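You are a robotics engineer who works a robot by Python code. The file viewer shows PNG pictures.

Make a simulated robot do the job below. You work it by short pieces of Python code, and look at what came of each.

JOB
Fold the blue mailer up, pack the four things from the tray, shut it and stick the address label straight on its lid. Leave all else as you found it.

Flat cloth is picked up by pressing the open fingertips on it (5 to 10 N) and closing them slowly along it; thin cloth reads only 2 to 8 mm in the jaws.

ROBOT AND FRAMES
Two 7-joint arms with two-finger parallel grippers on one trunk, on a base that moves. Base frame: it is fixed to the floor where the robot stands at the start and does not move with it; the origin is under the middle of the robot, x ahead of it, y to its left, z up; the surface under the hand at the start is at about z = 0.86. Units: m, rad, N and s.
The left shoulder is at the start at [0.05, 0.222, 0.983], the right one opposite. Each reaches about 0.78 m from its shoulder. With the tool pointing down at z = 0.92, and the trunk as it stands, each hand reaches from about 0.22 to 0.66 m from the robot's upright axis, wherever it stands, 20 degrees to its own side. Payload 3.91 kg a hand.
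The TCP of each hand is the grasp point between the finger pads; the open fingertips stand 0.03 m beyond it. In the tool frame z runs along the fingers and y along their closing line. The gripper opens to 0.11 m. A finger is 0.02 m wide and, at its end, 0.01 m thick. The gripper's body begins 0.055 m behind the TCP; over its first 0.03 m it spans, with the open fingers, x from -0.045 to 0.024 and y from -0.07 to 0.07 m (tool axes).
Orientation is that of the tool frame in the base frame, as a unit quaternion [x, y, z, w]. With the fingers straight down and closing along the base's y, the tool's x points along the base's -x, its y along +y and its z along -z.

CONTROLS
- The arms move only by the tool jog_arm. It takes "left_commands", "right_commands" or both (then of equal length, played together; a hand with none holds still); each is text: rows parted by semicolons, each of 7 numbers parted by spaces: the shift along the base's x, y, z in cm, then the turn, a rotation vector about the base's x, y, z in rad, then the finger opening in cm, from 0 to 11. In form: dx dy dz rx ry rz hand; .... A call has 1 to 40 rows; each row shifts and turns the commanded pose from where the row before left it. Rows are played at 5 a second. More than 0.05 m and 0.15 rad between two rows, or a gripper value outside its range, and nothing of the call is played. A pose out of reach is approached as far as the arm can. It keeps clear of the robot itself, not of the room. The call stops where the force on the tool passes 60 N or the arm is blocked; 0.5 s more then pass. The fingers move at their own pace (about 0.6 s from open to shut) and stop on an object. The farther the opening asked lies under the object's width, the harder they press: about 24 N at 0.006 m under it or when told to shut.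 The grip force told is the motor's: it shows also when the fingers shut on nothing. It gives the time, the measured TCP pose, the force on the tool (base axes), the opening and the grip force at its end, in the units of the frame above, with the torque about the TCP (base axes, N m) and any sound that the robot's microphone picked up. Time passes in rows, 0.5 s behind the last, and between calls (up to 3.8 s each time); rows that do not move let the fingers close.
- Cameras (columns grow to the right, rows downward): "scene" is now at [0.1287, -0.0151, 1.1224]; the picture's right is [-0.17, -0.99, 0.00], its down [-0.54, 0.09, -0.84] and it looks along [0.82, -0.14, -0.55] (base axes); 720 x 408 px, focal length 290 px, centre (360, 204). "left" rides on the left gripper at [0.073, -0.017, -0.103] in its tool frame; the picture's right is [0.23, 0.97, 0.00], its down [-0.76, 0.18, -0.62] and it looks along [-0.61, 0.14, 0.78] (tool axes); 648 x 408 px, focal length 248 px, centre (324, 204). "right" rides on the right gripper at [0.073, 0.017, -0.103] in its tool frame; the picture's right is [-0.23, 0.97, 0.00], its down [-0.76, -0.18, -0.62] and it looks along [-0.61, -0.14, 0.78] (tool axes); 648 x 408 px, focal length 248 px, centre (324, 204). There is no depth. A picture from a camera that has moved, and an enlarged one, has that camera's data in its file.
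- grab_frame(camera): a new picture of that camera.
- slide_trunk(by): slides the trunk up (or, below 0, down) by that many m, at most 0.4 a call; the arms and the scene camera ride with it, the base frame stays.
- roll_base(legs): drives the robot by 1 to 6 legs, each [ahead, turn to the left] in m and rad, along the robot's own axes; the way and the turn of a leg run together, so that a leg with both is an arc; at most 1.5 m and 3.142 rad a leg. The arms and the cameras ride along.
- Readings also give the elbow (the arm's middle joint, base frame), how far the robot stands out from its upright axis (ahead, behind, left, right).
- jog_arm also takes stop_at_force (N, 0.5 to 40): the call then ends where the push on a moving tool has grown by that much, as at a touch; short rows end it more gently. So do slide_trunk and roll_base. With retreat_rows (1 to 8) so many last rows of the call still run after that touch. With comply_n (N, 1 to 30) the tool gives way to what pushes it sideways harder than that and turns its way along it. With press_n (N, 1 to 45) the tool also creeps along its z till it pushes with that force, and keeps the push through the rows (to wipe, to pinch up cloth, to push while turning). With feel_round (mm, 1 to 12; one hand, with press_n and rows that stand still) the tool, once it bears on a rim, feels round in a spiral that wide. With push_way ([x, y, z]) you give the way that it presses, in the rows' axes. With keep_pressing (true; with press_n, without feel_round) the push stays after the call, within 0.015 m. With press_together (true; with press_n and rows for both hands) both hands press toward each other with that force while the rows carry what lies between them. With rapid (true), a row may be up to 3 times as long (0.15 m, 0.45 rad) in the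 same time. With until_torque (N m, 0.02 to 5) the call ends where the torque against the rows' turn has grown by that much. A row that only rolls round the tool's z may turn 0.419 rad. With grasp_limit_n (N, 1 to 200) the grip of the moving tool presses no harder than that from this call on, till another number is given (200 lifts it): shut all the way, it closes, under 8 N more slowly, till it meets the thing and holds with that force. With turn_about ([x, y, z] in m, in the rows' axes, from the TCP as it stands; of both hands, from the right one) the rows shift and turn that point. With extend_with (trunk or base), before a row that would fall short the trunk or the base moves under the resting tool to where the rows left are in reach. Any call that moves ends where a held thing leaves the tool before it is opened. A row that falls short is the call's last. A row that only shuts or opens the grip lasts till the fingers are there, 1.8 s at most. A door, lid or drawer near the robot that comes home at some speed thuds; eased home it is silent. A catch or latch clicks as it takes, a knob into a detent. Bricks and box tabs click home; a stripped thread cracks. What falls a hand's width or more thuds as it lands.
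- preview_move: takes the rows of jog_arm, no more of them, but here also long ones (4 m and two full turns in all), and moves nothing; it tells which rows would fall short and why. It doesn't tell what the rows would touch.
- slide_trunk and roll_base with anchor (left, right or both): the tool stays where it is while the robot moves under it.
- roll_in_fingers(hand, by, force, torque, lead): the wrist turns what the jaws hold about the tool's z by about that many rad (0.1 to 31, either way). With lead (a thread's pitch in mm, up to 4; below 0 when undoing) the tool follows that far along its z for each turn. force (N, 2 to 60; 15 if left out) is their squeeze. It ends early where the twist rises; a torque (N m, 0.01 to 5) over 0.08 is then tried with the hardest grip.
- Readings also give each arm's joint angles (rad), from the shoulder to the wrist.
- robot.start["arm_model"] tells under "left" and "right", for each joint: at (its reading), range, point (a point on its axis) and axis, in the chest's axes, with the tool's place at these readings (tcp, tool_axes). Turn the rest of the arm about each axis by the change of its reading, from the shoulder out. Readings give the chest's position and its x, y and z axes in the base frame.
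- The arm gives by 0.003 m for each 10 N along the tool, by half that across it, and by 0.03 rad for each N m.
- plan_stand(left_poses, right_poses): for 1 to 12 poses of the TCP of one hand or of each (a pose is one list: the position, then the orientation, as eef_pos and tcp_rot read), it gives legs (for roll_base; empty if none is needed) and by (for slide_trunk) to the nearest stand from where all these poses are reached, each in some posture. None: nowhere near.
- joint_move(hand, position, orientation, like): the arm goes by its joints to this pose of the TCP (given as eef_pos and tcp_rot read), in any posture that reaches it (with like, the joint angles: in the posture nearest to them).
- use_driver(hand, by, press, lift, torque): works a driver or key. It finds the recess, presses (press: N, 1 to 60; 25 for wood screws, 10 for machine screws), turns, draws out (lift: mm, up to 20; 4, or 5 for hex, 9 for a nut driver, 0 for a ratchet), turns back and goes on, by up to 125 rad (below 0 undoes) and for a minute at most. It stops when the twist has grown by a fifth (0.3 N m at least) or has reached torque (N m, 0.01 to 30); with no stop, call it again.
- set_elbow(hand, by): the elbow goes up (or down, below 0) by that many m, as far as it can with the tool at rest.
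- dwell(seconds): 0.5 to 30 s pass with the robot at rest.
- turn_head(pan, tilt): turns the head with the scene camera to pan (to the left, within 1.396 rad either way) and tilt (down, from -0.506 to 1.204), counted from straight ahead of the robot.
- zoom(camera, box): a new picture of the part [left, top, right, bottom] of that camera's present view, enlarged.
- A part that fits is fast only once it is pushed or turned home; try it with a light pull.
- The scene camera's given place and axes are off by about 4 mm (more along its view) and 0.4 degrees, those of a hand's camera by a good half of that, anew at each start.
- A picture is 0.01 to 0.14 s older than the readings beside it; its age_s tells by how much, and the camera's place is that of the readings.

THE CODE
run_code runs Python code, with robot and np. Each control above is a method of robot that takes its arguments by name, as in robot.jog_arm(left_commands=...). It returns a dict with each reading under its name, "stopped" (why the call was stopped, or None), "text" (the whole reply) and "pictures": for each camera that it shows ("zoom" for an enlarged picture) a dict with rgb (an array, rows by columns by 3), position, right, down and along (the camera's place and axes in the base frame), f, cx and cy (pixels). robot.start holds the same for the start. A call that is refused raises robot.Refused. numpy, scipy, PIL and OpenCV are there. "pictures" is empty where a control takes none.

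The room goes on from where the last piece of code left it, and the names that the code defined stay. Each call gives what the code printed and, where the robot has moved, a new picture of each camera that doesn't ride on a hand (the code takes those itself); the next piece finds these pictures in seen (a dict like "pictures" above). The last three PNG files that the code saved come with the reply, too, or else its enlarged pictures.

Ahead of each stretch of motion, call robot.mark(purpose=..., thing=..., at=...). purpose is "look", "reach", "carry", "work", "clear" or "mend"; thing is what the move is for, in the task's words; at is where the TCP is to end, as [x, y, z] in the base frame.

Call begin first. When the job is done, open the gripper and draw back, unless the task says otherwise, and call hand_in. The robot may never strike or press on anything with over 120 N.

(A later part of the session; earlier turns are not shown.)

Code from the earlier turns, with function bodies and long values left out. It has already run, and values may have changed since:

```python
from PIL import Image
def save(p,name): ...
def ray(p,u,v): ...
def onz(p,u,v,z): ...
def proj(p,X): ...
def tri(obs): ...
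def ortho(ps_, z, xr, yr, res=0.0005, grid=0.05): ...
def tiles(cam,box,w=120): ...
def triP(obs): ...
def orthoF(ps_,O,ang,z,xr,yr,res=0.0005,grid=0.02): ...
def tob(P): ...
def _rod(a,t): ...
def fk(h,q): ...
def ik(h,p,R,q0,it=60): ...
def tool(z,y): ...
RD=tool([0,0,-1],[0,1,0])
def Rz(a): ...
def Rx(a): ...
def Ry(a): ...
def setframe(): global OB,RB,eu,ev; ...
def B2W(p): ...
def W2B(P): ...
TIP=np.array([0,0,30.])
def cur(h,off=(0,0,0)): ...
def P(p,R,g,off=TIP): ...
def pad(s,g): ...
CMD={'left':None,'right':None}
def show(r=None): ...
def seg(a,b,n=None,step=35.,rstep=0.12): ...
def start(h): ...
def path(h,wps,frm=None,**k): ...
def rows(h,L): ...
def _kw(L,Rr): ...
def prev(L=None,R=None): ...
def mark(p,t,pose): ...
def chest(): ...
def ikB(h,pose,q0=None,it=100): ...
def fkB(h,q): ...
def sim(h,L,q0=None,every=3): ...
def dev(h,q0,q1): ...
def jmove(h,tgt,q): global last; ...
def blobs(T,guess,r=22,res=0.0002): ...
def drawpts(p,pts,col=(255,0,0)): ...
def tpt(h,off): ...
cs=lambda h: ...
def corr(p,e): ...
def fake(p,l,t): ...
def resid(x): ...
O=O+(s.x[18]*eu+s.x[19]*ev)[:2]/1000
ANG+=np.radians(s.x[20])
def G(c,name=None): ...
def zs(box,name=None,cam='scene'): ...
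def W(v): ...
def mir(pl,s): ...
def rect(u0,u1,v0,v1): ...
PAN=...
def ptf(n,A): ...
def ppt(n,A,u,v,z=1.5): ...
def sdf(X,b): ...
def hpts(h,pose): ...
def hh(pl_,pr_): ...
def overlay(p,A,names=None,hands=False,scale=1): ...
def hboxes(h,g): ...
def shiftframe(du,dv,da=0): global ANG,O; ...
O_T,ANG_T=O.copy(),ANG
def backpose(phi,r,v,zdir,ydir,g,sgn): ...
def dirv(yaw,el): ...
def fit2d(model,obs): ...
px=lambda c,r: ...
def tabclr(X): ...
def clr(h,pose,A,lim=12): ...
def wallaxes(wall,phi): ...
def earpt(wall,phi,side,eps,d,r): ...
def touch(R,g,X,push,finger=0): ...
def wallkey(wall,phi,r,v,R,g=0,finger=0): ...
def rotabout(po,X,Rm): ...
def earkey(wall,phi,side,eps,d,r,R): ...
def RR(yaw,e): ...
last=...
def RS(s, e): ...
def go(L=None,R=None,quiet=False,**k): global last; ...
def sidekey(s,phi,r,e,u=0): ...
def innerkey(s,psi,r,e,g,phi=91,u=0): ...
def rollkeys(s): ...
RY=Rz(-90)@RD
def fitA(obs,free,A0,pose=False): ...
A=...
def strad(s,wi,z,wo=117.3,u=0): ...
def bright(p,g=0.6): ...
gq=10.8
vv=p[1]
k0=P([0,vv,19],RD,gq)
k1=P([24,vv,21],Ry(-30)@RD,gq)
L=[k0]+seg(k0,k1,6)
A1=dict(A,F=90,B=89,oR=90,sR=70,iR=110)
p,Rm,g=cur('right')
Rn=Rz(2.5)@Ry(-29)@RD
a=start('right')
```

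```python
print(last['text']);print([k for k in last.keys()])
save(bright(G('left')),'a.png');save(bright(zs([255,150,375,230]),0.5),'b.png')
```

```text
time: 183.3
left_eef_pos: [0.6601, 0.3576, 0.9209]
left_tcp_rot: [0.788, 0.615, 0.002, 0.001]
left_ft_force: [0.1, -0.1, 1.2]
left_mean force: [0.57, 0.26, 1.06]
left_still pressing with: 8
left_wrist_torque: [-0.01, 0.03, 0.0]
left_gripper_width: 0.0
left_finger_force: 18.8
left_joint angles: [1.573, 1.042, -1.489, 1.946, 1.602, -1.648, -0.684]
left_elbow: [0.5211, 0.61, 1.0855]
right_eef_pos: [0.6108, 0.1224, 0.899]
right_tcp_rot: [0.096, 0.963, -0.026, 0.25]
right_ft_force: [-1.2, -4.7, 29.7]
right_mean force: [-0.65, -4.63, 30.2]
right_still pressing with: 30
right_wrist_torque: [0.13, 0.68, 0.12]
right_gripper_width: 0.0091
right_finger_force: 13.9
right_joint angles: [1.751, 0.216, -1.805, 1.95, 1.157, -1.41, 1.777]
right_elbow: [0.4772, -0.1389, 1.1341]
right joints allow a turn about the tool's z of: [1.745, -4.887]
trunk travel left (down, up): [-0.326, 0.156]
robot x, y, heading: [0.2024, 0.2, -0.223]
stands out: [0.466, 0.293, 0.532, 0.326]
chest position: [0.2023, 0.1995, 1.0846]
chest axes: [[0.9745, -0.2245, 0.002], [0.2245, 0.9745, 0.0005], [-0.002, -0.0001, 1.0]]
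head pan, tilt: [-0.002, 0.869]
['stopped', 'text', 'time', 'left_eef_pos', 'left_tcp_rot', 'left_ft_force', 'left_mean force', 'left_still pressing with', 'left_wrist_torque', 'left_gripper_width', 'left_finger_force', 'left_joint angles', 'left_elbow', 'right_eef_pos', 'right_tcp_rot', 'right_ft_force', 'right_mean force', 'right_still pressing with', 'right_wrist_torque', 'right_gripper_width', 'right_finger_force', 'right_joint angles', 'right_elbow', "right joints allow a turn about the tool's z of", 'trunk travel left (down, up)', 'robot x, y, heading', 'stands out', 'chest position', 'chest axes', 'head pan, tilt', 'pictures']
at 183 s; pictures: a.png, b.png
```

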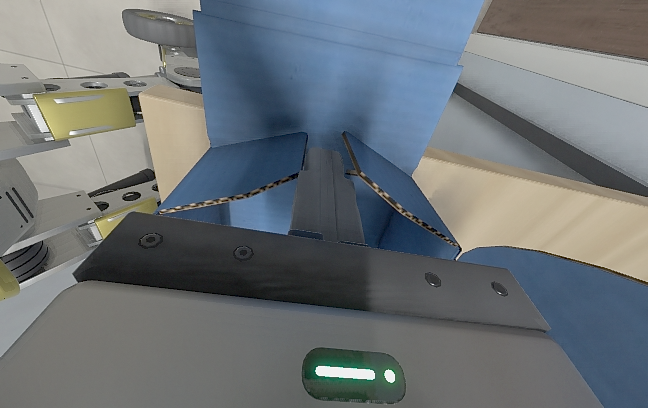

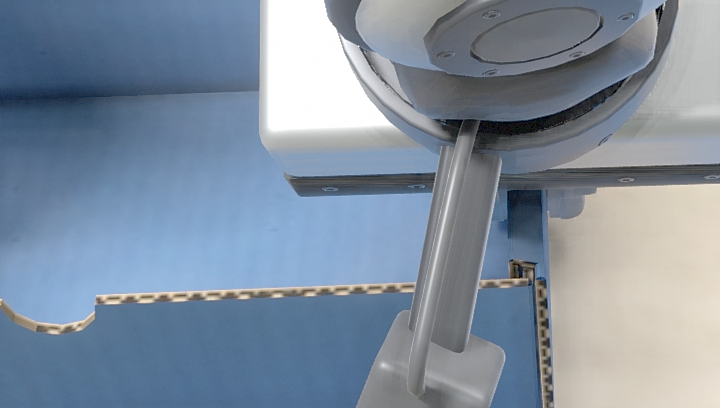

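```python
LOG=[]
def show(r=None):
    r=r or last;LOG.append(r['text'])
    for h in('left','right'):
        p,R,g=cur(h,TIP)
        print(h,'tip',np.round(p,1).tolist(),'z',np.round(R[:,2],2),'y',np.round(R[:,1],2),'g %.1f'%g,'F',np.round(RB.T@np.array(r.get(h+'_mean force',r[h+'_ft_force'])),1),'T',np.round(RB.T@np.array(r[h+'_wrist_torque']),2),'gf',r[h+'_finger_force'],'q',np.round(r[h+'_joint angles'],2))
    known=tuple(h+k for h in('left','right') for k in('_eef_pos','_tcp_rot','_ft_force','_mean force','_wrist_torque','_gripper_width','_finger_force','_joint angles','_elbow',' joints allow'))+('trunk travel','robot x','stands out','chest ','head pan','stopped in')
    print('stopped:',r['stopped'],[l for l in r['text'].split('\n') if not l.startswith(known)])
a=start('right');go(R=[(a[0]+[0,0,-d],a[1],6.0) for d in (2,4,5,5,5,5,5,5)],press_n=44,push_way=[0,0,-1],keep_pressing=True)
save(bright(zs([160,150,300,250],cam='right')),'c.png')
```

```text
left tip [-1.7, 125.4, 30.6] z [ 0.  0. -1.] y [ 1. -0.  0.] g 0.0 F [0.8 0.2 0.8] T [ 0.01  0.   -0.02] gf 19.0 q [ 1.57  1.04 -1.49  1.94  1.6  -1.65 -0.68]
right tip [22.8, -114.6, 11.4] z [ 0.48  0.02 -0.88] y [-0.04  1.   -0.  ] g 9.2 F [-0.5 -7.3 43.8] T [-0.17  1.2   0.09] gf 14.3 q [ 1.74  0.22 -1.8   1.94  1.16 -1.41  1.77]
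stopped: None ['time: 185.2', 'left_still pressing with: 8', 'right_still pressing with: 44', 'heard: click, click']
at 185 s; pictures: scene, c.png
```

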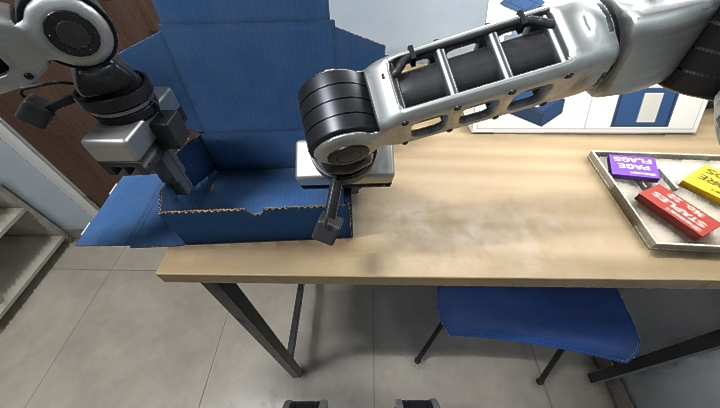

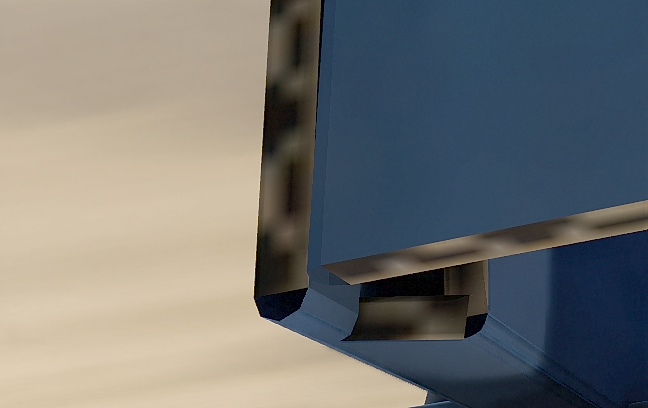

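```python
a=start('right');go(R=[(a[0]+[0,0,d],a[1],0.) for d in (5,9,9,9)],press_n=20,push_way=[0,0,-1],keep_pressing=True)
A.update(F=89,B=88,oR=90,sR=90,iR=90,eFL=70,eBL=65)
Z=zs([60,110,400,270]);pl_=G('left')
Image.fromarray(overlay(Z,A,scale=2)).save('a.png');Image.fromarray(overlay(bright(pl_),A,scale=2)).save('b.png')
```

```text
left tip [-0.6, 126.2, 30.9] z [ 0. -0. -1.] y [ 1. -0.  0.] g 0.0 F [ 0.2 -0.  -0. ] T [-0.    0.01 -0.02] gf 18.9 q [ 1.57  1.04 -1.49  1.95  1.6  -1.65 -0.68]
right tip [22.8, -114.7, 11.3] z [ 0.48  0.02 -0.88] y [-0.04  1.    0.  ] g 9.3 F [-0.1 -1.6 15.9] T [-0.13  0.94  0.02] gf 23.8 q [ 1.74  0.22 -1.8   1.95  1.16 -1.41  1.77]
stopped: None ['time: 186.4', 'left_still pressing with: 8', 'right_still pressing with: 20']
at 186 s; pictures: scene, a.png, b.png
```

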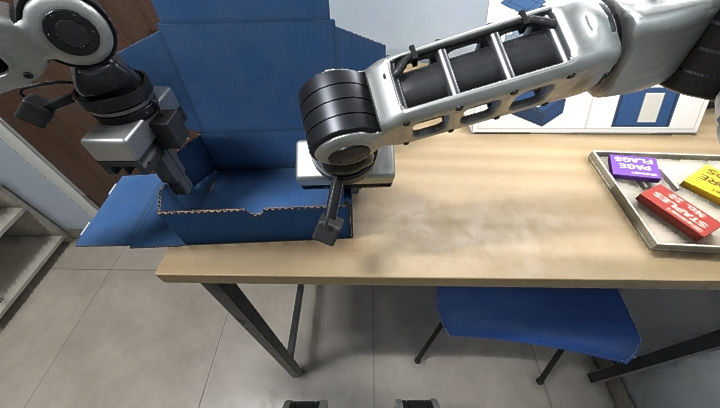

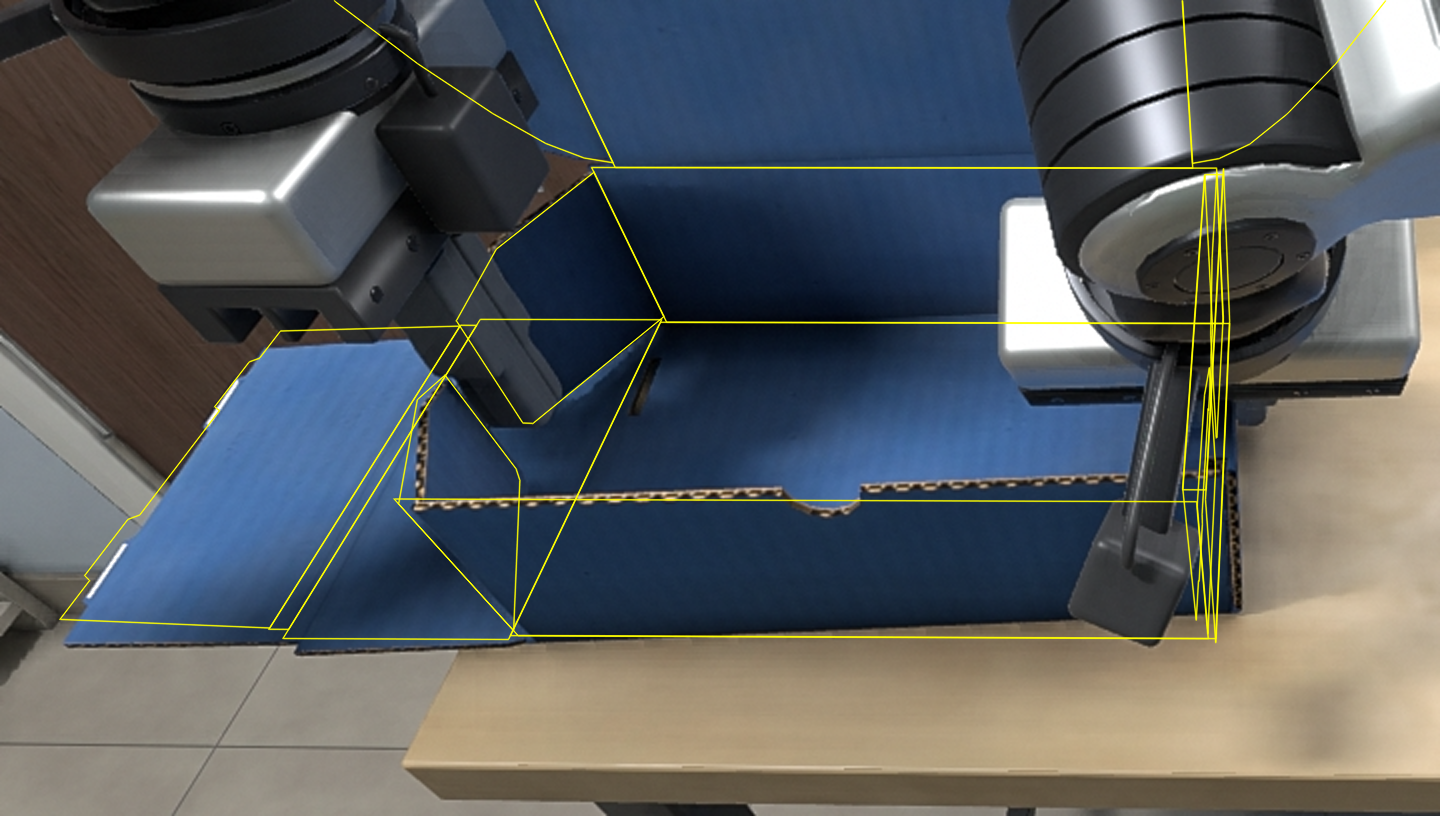

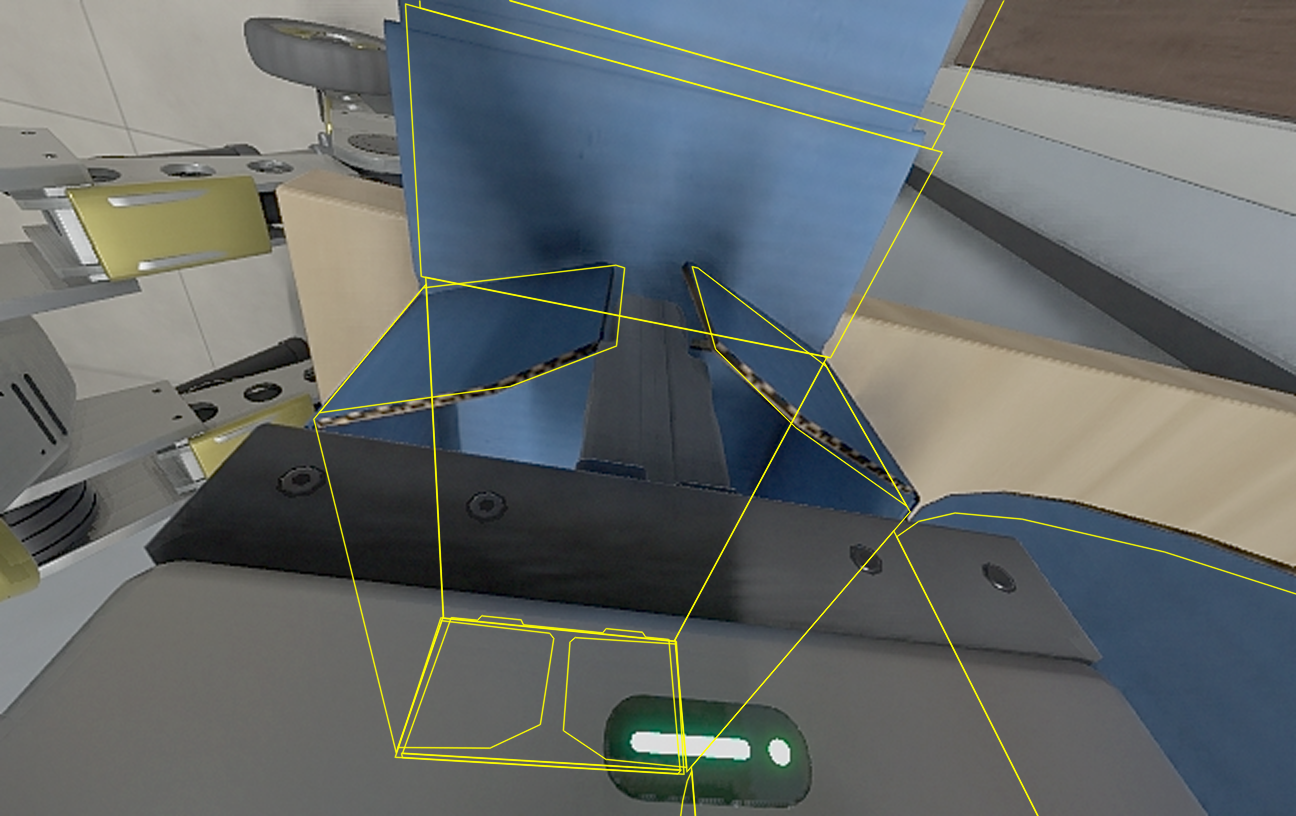

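```python
A=fitA([(Z,'F',(-146.3,112),(208,254)),(Z,'F',(-146.3,-12),(430,244)),(Z,'oL',(-75.5,188),(148,326)),(Z,'iL',(-68.5,265.5),(33,322)),(Z,'base',(-74,-114.5),(618,305)),(Z,'B',(147,112),(297,83)),
 (pl_,'oL',(-75.5,188),(193,10)),(pl_,'oL',(75.5,188),(462,65)),(pl_,'eBL',(129,181),(357,173)),(pl_,'eFL',(-128,181),(301,171)),(pl_,'eBL',(80,181),(343,133)),(pl_,'eFL',(-80,181),(307,134))],['F','B','eFL','eBL'],A,pose=True)
show();CMD['left']=cur('left')[:2]+(0.,)
def earfing(eps,z=32):
    e=np.radians(eps);uu=74-54*np.sin(e);vv=112+54*np.cos(e)+1.5*np.sin(e)
    g=2*uu if eps<=90 else max(38,2*(uu-9.5+1.5*np.cos(e)))
    return P([0,vv+10,z],RY,g)
Le=[P([0,140,34],RY,0),P([0,156,35],RY,4),P([0,158,33],RY,44)]
Lf=[earfing(e) for e in (66,78,90,102,114,124,132,138)]
for e,k in zip((66,78,90,102,114,124,132,138),Lf):print(e,round(k[2]),clr('left',k,dict(A,eFL=e,eBL=e),lim=6),hh(k,cur('right')))
if prev(L=Le+Lf):
    mark('mend','fold the left ears back in',Lf[-1]);go(L=Le+[Le[-1]]+Lf);last=robot.dwell(seconds=4)
    Z1=zs([130,115,300,255])
    go(L=[earfing(e) for e in (124,105,88)]+[P([0,135,32],RY,38),P([0,156,36],RY,30)])
    Z2=zs([130,115,300,255]);pl_=G('left')
    Image.fromarray(np.vstack([overlay(Z1,dict(A,eFL=138,eBL=138)),overlay(Z2,dict(A,eFL=79,eBL=79))])).save('a.png');Image.fromarray(overlay(bright(pl_),dict(A,eFL=79,eBL=79),scale=2)).save('b.png')
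```

```text
{'F': 88.5, 'B': 86.3, 'eFL': 67.9, 'eBL': 63.1} [ 4.6 -1.9  3.1] res [-0.9 -1.   0.7 -0.2 -0.8  0.3 -2.2  0.1 -0.5  0.2 -2.7  0.2 -0.2  2.2
  1.5  3.1  0.5  1.  -0.6  0.7  0.6 -0.  -0.4 -0.4]
left tip [1.6, 128.2, 30.9] z [ 0. -0. -1.] y [ 1.   -0.06  0.  ] g 0.0 F [ 0.2 -0.  -0. ] T [-0.    0.01 -0.02] gf 18.9 q [ 1.57  1.04 -1.49  1.95  1.6  -1.65 -0.68]
right tip [12.2, -113.6, 11.3] z [ 0.48 -0.   -0.88] y [0.01 1.   0.  ] g 9.3 F [-0.2 -1.5 15.9] T [-0.08  0.94  0.02] gf 23.8 q [ 1.74  0.22 -1.8   1.95  1.16 -1.41  1.77]
stopped: None ['time: 186.4', 'left_still pressing with: 8', 'right_still pressing with: 20']
66 49 ['f-/eFL -1', 'f+/eBL -1'] (157, 'xbox', 'body')
78 42 ['f-/eFL -0', 'f+/eBL -1'] (146, 'xbox', 'body')
90 40 ['f-/eFL -1', 'f+/eBL -1'] (135, 'xbox', 'body')
102 38 ['f-/eFL -3', 'f+/eBL -2'] (123, 'xbox', 'body')
114 38 ['f-/eFL -3', 'f+/eBL -3'] (113, 'xbox', 'body')
124 38 ['f-/eFL -1', 'f+/eBL -2'] (104, 'xbox', 'body')
132 47 ['f-/eFL -1', 'f+/eBL -1'] (98, 'xbox', 'body')
138 55 ['f-/eFL -1', 'f+/eBL -1'] (94, 'xbox', 'body')
preview(11): every row is in reach
left tip [0.1, 82.5, 31.7] z [ 0.  0. -1.] y [ 1. -0.  0.] g 54.2 F [ 0.3  0.5 -0.3] T [ 0.01  0.   -0.01] gf 0.0 q [ 1.56  0.92 -1.46  1.95  1.6  -1.66 -0.5 ]
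right tip [10.0, -112.5, 11.6] z [ 0.47  0.01 -0.88] y [-0.    1.    0.01] g 9.4 F [-2.5 -2.4 20.4] T [0.23 1.   0.53] gf 24.3 q [ 1.74  0.23 -1.8   1.96  1.16 -1.4   1.76]
stopped: None ['time: 189.3', 'right_still pressing with: 20']
left tip [-1.4, 157.4, 34.9] z [-0. -0. -1.] y [ 1. -0. -0.] g 30.4 F [-0.3  0.7 -0.1] T [ 0.01 -0.03  0.  ] gf 0.0 q [ 1.55  1.12 -1.45  1.94  1.6  -1.67 -0.71]
right tip [10.0, -112.5, 11.6] z [ 0.47  0.01 -0.88] y [-0.    1.    0.01] g 9.4 F [-2.9 -3.2 21.1] T [0.16 1.07 0.53] gf 24.0 q [ 1.74  0.22 -1.8   1.95  1.15 -1.4   1.77]
stopped: None ['time: 194.6', 'right_still pressing with: 20']
at 195 s; pictures: scene, a.png, b.png
```

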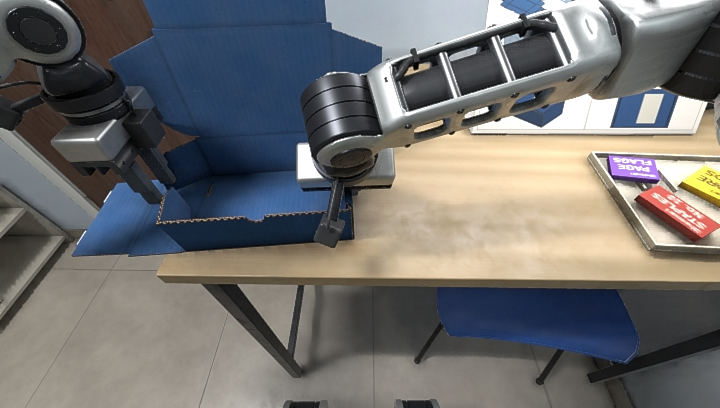

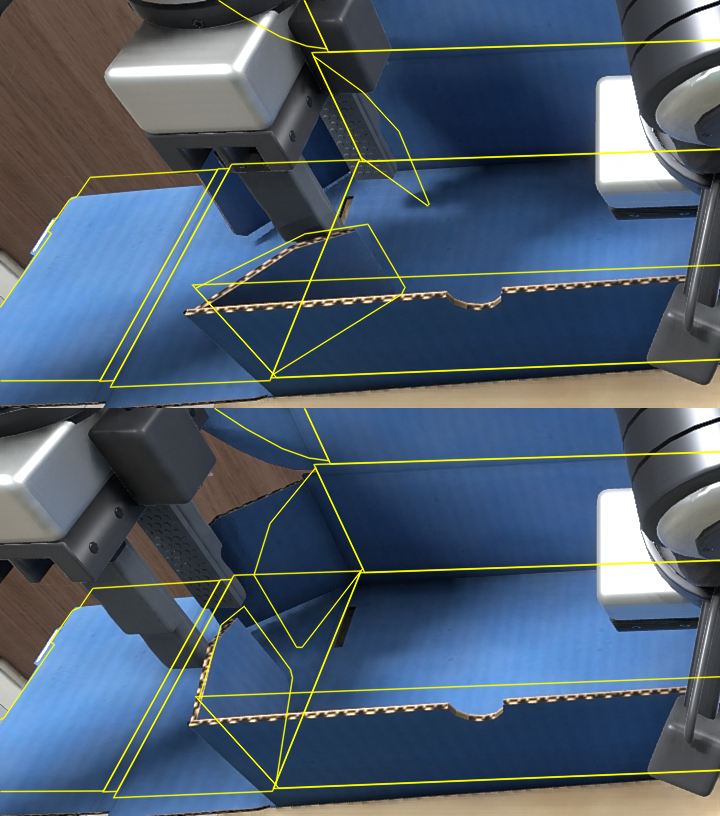

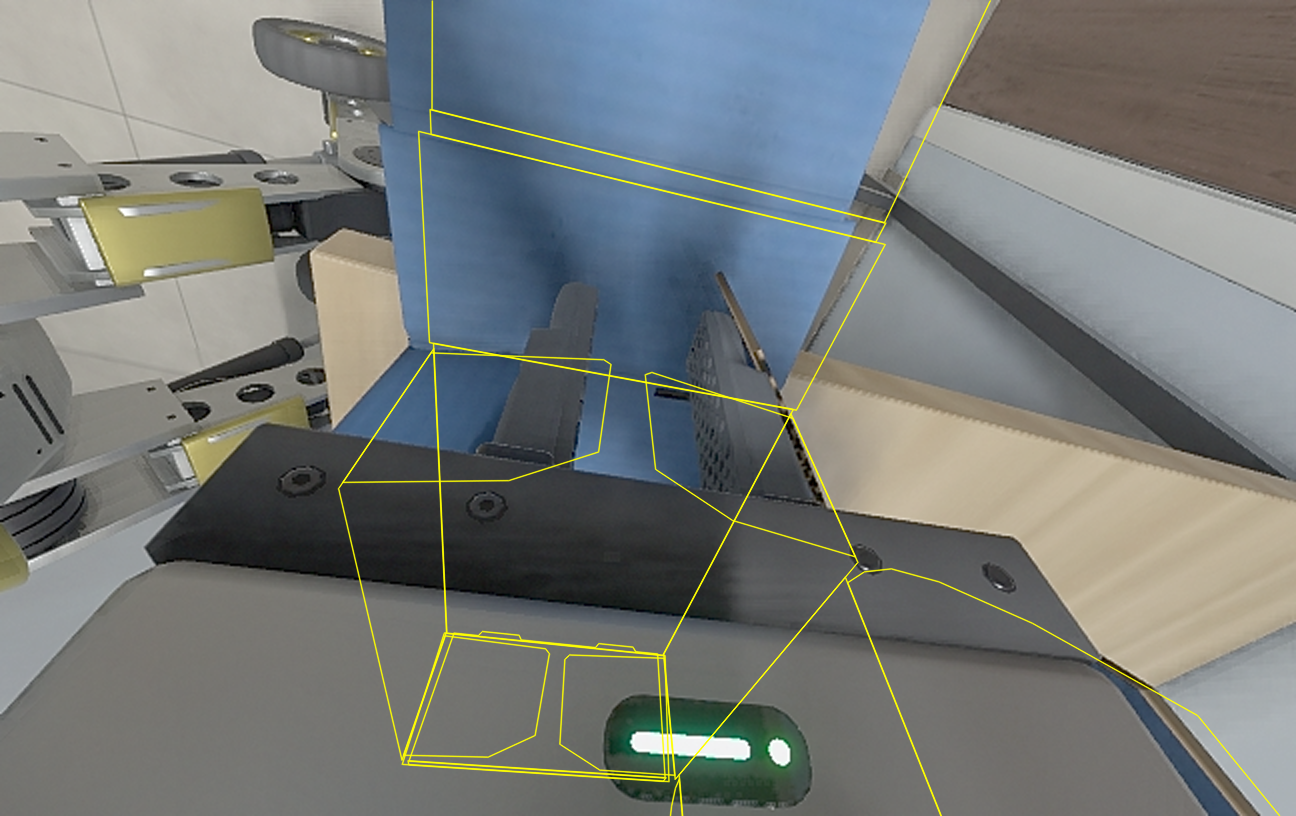

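```python
import inspect
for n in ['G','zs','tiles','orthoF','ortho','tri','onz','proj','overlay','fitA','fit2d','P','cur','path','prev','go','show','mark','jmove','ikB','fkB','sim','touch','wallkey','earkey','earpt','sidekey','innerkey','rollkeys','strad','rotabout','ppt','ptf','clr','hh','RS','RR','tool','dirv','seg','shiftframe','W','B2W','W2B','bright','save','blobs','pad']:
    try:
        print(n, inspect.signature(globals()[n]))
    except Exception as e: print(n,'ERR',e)
print(A); print(O,ANG,O_T,ANG_T)
print(PAN)
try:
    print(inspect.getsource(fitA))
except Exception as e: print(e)
```

```text
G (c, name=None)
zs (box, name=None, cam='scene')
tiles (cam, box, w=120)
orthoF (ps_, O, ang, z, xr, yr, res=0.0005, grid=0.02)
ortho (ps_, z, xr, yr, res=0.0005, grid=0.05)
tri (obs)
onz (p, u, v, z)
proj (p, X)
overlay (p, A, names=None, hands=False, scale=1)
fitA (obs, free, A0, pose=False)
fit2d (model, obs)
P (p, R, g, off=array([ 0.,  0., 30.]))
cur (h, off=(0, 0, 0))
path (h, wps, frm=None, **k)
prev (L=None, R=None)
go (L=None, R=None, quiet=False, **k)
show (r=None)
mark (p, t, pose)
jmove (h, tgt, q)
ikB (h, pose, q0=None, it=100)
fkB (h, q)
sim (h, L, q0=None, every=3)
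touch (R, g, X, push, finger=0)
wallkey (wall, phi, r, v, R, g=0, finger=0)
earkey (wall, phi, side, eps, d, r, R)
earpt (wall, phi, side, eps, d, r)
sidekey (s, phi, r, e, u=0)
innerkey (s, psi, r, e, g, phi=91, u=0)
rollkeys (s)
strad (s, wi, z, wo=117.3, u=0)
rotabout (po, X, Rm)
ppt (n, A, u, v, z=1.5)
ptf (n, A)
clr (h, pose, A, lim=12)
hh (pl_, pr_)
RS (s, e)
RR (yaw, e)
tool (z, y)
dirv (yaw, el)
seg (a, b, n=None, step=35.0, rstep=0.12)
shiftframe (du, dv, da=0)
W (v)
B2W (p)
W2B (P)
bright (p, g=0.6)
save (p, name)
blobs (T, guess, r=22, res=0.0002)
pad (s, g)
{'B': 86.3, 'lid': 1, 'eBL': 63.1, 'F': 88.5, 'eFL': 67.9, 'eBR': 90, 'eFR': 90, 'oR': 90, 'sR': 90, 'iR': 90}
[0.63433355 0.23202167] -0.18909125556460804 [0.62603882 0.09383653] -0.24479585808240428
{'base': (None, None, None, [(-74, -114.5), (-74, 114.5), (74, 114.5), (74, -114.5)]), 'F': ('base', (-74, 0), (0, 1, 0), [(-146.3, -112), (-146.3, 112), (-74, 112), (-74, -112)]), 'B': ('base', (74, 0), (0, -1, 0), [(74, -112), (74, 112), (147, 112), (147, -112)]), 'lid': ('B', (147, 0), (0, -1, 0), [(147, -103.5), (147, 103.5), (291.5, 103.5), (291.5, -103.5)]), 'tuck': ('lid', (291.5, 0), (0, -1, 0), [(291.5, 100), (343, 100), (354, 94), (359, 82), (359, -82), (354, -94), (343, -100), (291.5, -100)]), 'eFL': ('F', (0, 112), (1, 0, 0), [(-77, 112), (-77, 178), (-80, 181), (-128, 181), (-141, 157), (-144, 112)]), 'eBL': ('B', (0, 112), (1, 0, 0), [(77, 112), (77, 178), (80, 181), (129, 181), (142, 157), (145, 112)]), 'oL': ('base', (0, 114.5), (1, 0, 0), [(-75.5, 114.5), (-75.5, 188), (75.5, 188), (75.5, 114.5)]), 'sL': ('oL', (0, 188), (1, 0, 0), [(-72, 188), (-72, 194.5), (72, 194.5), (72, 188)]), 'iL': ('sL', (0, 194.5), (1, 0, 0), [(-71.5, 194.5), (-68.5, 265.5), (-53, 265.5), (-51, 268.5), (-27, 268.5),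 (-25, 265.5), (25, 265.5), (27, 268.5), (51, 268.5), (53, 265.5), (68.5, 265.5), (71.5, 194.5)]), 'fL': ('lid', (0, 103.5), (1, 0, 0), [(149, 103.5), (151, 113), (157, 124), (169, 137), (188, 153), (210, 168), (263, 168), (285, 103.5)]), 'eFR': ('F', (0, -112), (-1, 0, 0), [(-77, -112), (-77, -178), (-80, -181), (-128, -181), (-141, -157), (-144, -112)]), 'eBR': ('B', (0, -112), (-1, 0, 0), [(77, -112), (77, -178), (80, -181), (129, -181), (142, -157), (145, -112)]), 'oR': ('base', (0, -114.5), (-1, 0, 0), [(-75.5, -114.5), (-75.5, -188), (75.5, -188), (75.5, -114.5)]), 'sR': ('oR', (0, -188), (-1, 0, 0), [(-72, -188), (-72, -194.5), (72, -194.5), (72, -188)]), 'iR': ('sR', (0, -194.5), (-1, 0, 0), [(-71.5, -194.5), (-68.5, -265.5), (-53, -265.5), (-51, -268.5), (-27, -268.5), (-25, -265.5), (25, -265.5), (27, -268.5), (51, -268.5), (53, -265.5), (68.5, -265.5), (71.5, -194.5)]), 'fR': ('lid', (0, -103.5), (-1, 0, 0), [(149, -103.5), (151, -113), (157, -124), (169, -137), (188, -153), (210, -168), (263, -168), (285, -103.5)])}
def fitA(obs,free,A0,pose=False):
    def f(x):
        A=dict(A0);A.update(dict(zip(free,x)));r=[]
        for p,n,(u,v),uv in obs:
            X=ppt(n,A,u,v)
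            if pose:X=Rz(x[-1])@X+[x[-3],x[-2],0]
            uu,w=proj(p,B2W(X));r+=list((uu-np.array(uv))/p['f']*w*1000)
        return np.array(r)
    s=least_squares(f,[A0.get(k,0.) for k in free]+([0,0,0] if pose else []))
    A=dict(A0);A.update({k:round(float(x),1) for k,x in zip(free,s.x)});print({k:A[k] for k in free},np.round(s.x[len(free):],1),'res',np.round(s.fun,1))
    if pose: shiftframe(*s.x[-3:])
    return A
at 195 s; pictures: none, as the robot has not moved
```

```python
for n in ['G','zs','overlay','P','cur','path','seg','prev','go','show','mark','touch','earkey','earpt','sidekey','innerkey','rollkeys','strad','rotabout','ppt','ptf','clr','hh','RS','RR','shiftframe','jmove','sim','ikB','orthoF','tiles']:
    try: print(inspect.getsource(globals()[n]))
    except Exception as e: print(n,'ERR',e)
ps=G('scene','s'); pl=G('left','l'); pr=G('right','r')
```

```text
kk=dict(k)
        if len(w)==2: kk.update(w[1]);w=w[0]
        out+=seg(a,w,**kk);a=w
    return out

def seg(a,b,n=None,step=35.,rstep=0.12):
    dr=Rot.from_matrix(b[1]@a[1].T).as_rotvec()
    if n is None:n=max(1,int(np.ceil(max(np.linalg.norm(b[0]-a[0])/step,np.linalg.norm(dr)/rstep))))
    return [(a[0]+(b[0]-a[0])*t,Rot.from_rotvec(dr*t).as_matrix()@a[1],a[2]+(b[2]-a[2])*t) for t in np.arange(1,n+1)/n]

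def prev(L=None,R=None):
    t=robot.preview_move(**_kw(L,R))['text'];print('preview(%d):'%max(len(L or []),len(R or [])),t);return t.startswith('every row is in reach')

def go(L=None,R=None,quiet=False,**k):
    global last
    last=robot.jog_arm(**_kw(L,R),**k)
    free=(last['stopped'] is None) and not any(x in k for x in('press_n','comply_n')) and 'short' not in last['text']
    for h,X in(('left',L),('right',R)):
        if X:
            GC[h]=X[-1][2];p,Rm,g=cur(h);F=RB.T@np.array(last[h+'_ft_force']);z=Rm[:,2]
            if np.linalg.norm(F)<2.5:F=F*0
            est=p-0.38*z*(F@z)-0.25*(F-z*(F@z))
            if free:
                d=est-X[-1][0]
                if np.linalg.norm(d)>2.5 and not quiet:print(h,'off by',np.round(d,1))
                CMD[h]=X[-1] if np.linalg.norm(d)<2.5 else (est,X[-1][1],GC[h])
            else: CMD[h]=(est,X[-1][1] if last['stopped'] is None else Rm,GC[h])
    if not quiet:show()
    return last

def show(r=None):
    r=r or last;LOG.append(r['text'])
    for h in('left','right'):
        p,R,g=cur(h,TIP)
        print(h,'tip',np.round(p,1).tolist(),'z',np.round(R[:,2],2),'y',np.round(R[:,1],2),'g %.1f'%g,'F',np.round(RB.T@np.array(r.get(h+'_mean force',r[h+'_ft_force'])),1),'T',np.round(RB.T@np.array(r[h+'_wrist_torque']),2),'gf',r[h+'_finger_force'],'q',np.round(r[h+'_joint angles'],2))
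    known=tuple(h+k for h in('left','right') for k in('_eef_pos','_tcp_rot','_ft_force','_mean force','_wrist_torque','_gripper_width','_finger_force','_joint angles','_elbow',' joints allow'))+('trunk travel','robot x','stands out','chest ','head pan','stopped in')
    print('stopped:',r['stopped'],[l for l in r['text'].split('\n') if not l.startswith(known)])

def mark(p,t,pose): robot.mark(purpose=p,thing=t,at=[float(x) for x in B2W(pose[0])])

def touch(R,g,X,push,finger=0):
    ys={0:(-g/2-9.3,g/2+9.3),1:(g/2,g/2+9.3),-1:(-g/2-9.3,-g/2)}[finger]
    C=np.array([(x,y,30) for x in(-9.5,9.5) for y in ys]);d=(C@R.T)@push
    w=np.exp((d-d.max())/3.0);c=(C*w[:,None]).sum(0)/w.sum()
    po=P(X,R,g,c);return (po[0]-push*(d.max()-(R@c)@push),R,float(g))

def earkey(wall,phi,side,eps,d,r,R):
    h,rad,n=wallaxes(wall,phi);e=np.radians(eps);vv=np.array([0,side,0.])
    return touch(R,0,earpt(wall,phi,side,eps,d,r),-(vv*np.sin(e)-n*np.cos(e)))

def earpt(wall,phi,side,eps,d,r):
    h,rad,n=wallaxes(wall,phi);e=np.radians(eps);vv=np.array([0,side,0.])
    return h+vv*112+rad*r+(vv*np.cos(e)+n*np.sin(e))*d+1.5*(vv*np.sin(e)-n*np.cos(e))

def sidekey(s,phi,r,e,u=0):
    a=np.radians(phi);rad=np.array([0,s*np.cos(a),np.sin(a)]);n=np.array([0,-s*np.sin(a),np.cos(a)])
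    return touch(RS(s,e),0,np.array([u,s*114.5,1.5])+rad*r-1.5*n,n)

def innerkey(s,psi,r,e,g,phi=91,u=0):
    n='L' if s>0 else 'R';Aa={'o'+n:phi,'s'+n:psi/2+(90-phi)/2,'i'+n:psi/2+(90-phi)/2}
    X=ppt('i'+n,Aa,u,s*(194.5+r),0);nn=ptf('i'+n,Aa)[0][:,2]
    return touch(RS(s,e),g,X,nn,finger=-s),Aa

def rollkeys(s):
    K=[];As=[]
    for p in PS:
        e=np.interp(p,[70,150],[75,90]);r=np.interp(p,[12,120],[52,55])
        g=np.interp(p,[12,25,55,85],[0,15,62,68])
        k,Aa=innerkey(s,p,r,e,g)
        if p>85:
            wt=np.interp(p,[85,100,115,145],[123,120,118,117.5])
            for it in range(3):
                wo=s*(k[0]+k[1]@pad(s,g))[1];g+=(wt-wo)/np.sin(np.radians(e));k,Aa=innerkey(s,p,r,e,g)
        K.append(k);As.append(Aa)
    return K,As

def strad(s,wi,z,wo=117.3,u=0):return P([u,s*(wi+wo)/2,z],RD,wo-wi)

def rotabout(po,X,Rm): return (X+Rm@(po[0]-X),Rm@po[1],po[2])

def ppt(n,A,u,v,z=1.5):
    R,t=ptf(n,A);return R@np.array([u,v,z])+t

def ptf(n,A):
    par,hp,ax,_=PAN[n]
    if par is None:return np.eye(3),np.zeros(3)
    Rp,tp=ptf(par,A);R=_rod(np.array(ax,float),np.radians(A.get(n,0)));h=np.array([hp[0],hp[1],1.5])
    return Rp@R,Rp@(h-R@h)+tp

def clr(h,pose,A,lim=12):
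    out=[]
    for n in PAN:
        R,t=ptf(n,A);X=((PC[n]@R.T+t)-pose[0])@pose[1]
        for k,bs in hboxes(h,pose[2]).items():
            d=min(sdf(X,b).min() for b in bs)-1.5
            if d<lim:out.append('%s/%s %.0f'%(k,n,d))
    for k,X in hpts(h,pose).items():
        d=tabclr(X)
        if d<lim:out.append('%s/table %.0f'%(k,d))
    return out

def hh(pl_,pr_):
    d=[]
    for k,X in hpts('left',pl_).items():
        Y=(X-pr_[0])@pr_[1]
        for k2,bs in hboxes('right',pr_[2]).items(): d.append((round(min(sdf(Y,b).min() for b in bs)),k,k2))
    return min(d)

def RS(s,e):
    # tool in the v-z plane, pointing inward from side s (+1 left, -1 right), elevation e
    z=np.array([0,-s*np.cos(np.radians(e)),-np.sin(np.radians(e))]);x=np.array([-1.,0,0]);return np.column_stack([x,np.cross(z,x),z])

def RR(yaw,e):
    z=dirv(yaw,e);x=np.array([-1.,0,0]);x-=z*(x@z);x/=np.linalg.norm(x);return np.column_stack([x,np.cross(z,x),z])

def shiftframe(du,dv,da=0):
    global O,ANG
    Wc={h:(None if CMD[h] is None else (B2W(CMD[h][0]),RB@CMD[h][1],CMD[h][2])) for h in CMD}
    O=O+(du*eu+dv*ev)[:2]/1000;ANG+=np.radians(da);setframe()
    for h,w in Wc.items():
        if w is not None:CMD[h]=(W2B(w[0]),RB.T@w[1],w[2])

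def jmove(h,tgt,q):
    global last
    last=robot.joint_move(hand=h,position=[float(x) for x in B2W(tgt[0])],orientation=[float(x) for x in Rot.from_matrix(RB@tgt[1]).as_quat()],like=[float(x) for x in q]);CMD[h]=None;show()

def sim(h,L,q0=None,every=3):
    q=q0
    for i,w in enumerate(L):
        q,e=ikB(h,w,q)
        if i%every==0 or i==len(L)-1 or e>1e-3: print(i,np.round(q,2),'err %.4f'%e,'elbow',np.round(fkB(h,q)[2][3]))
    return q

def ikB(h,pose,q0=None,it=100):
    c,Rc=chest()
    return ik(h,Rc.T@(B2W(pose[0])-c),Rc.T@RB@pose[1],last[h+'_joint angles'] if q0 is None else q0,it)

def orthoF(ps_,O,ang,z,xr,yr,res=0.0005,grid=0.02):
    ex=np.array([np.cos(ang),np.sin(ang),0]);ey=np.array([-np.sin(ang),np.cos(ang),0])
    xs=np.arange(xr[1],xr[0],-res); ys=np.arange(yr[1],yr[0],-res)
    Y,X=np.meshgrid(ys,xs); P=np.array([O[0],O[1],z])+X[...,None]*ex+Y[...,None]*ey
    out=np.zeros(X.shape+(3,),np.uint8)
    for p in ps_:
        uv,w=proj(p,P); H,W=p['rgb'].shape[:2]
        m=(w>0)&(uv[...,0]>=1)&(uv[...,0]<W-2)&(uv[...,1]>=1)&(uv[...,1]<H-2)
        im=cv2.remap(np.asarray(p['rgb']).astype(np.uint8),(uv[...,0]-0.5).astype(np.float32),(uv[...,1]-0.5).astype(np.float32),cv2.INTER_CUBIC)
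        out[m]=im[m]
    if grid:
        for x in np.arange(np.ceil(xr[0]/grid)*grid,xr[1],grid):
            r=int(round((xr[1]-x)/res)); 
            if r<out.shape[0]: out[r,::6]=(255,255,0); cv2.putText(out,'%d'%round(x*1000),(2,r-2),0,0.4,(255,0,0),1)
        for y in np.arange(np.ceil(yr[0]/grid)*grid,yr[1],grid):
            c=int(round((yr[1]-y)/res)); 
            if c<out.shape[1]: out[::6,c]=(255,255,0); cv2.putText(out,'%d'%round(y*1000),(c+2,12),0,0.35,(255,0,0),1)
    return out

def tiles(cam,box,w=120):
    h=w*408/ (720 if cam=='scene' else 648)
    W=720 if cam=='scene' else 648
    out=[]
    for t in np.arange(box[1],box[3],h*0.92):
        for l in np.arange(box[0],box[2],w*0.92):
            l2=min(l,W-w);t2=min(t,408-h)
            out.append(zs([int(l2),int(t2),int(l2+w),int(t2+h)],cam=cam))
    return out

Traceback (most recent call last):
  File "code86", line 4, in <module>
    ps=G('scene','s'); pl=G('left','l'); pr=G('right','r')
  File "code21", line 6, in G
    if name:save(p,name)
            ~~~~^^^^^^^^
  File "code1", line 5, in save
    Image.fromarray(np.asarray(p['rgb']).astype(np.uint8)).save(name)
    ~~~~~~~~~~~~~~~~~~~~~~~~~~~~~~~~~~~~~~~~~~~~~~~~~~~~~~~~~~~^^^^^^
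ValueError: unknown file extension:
at 195 s; pictures: none, as the robot has not moved
```

```python
ps=G('scene','s.png'); pl=G('left','l.png'); pr=G('right','r.png')
show()
```

```text
left tip [-1.4, 157.4, 34.9] z [-0. -0. -1.] y [ 1. -0. -0.] g 30.4 F [-0.3  0.7 -0.1] T [ 0.01 -0.03  0.  ] gf 0.0 q [ 1.55  1.12 -1.45  1.94  1.6  -1.67 -0.71]
right tip [10.0, -112.5, 11.6] z [ 0.47  0.01 -0.88] y [-0.    1.    0.01] g 9.4 F [-2.9 -3.2 21.1] T [0.16 1.07 0.53] gf 24.0 q [ 1.74  0.22 -1.8   1.95  1.15 -1.4   1.77]
stopped: None ['time: 194.6', 'right_still pressing with: 20']
at 195 s; pictures: s.png, l.png, r.png
```

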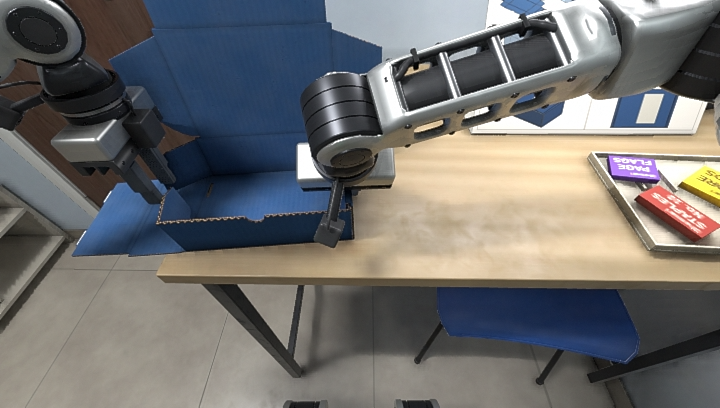

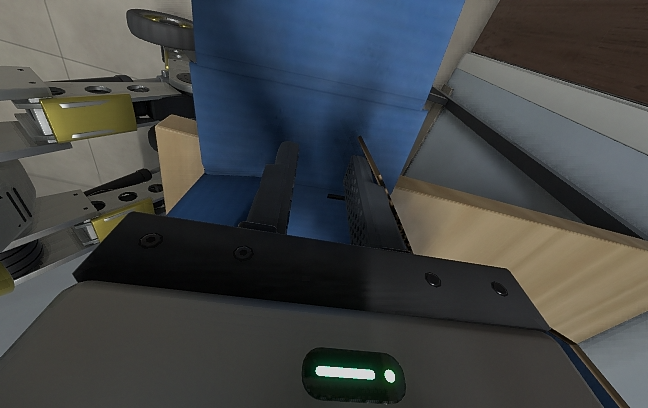

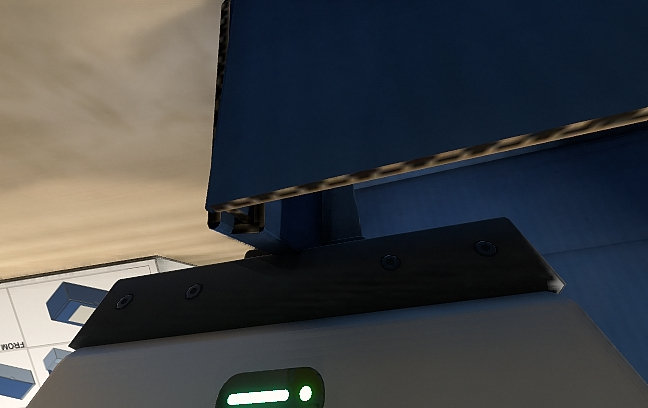

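```python
z1=zs([60,130,280,270]); z2=zs([200,150,380,260]); 
A['eBL']=40;A['eFL']=80
Image.fromarray(np.vstack([bright(z1) if not isinstance(bright(z1),dict) else bright(z1)['rgb'],overlay(z1,A)])).save('a.png')
Image.fromarray(np.vstack([np.asarray(z2['rgb']),overlay(z2,A)])).save('b.png')
Image.fromarray(overlay(pl,A,scale=2)).save('c.png')
print(z1['rgb'].shape)
```

```text
(408, 720, 3)
at 195 s; pictures: a.png, b.png, c.png
```

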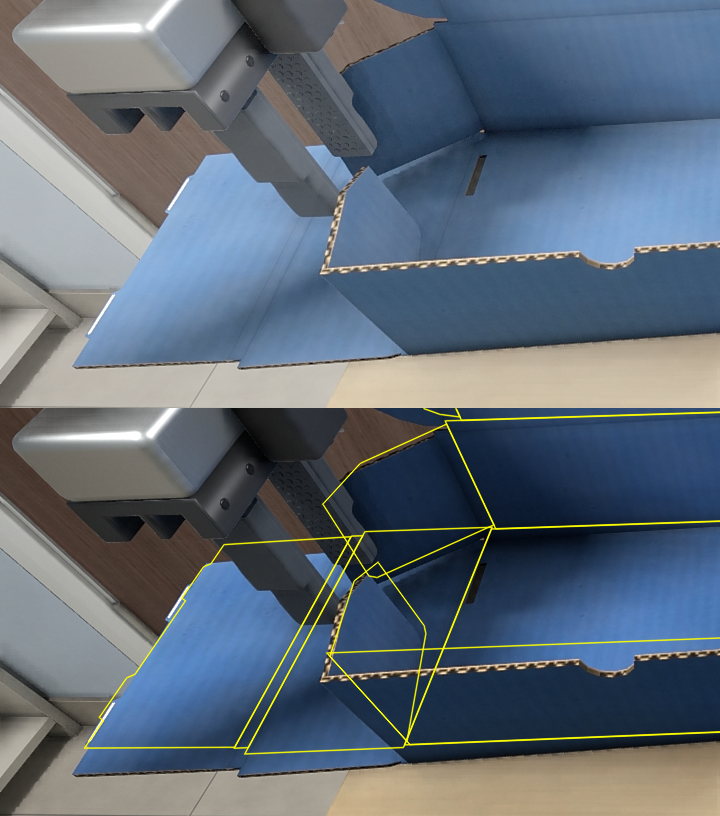

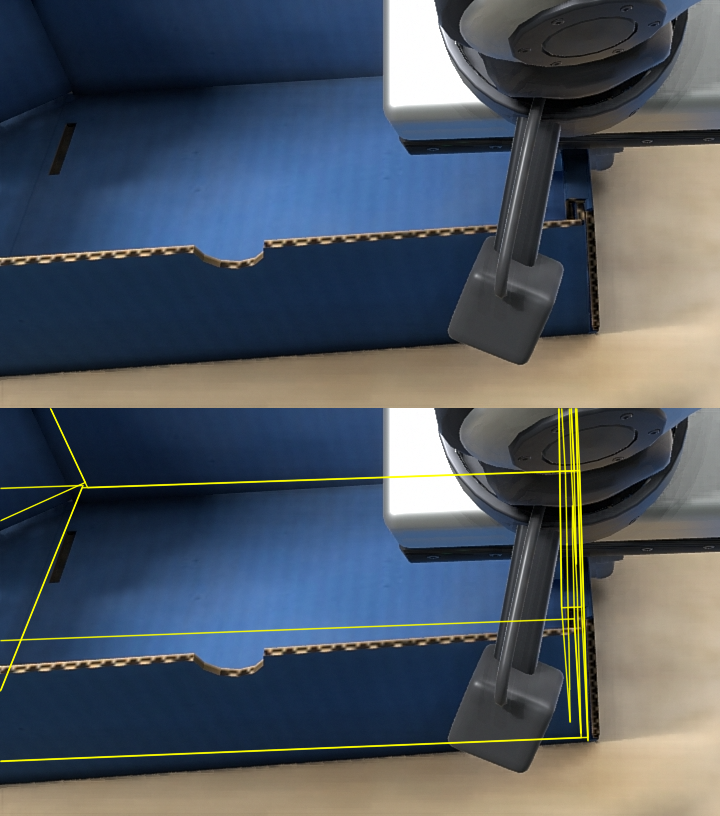

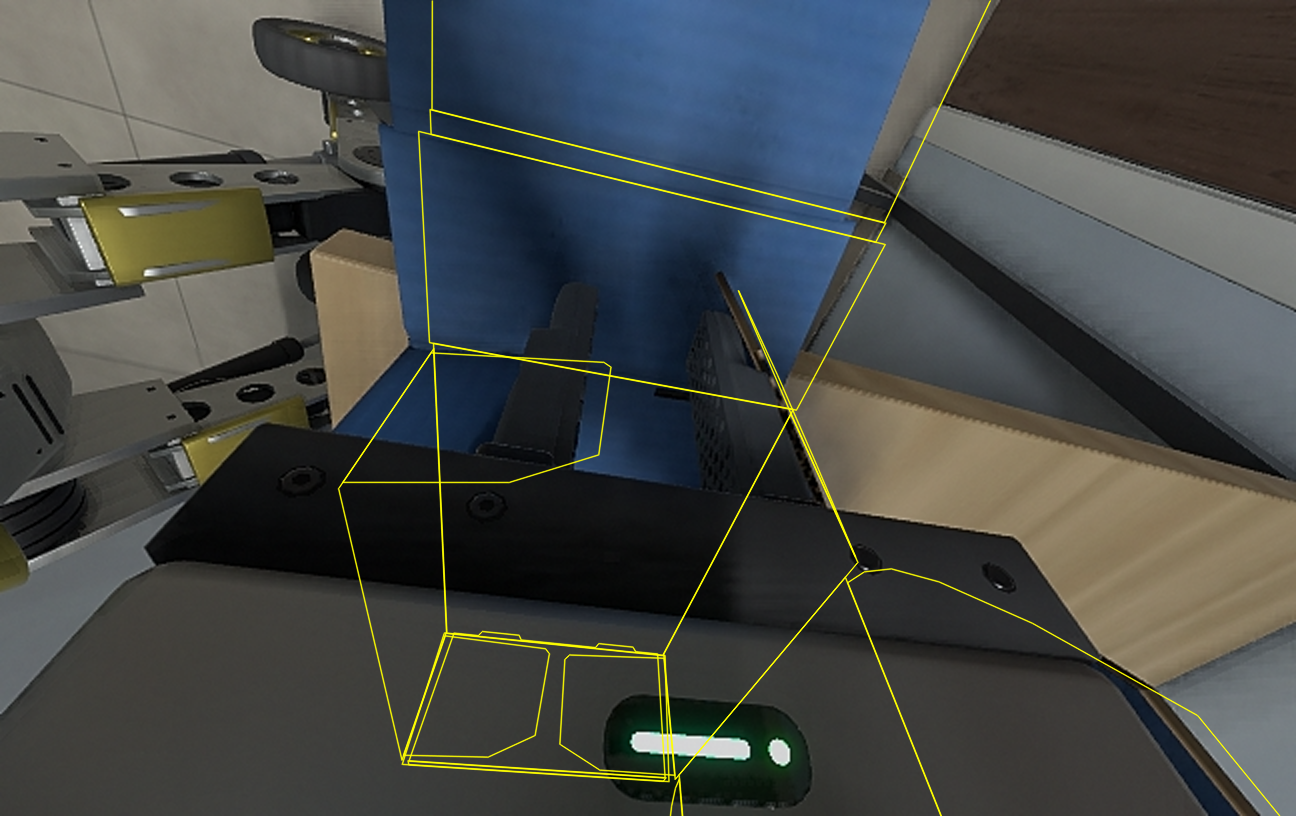

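```python
obs=[(z1,'iL',(-68.5,265.5),(76,367)),(z1,'oL',(-75.5,188),(239,368)),(z1,'F',(-146.3,112),(322,272)),(z1,'base',(74,114.5),(483,132)),(z1,'iL',(68.5,265.5),(206,155)),
(z2,'F',(-146.3,-112),(584,222)),(z2,'oR',(-75.5,-114.5),(596,331)),(z1,'eBL',(145,112),(437,28)),(z1,'eBL',(142,157),(343,72)),(pl,'eBL',(79,180),(359.5,136.5)),(pl,'oL',(-75.5,188),(189.5,62)),(pl,'oL',(75.5,188),(431,103)),(z1,'eFL',(-141,157),(350,180))]
A['oL']=0
A=fitA(obs,['F','B','eBL','eFL','oL'],A,pose=True)
Image.fromarray(np.vstack([overlay(z1,A),overlay(z2,A)])).save('a.png')
Image.fromarray(overlay(pl,A,scale=2)).save('c.png')
show()
print(clr('left',cur('left'),A,lim=25))
print('tableframe of centre', (B2W([0,0,0])[:2]-O_T)@np.array([[np.cos(ANG_T),-np.sin(ANG_T)],[np.sin(ANG_T),np.cos(ANG_T)]]), np.degrees(ANG-ANG_T))
```

```text
{'F': 84.5, 'B': 88.2, 'eBL': 38.0, 'eFL': 85.8, 'oL': -0.8} [-3.1  1.5  2.4] res [-1.   0.6  0.1 -0.4 -1.  -0.7 -1.8 -0.8  0.6  1.2 -1.3 -0.8 -1.5 -0.9
 -2.8  0.1  0.7 -0.8 -0.   0.1  0.9  1.3 -0.3  5.7  0.4  3.6]
left tip [8.2, 155.7, 34.9] z [-0. -0. -1.] y [ 1.   -0.04 -0.  ] g 30.4 F [-0.3  0.8 -0.1] T [ 0.   -0.03  0.  ] gf 0.0 q [ 1.55  1.12 -1.45  1.94  1.6  -1.67 -0.71]
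right tip [8.4, -114.4, 11.6] z [ 0.47 -0.01 -0.88] y [0.04 1.   0.01] g 9.4 F [-3.  -3.1 21.1] T [0.21 1.06 0.53] gf 24.0 q [ 1.74  0.22 -1.8   1.95  1.15 -1.4   1.77]
stopped: None ['time: 194.6', 'right_still pressing with: 20']
['f+/eBL -1', 'body/fL 9']
tableframe of centre [-0.02859072  0.1373548 ] 5.563998780537057
at 195 s; pictures: a.png, c.png
```

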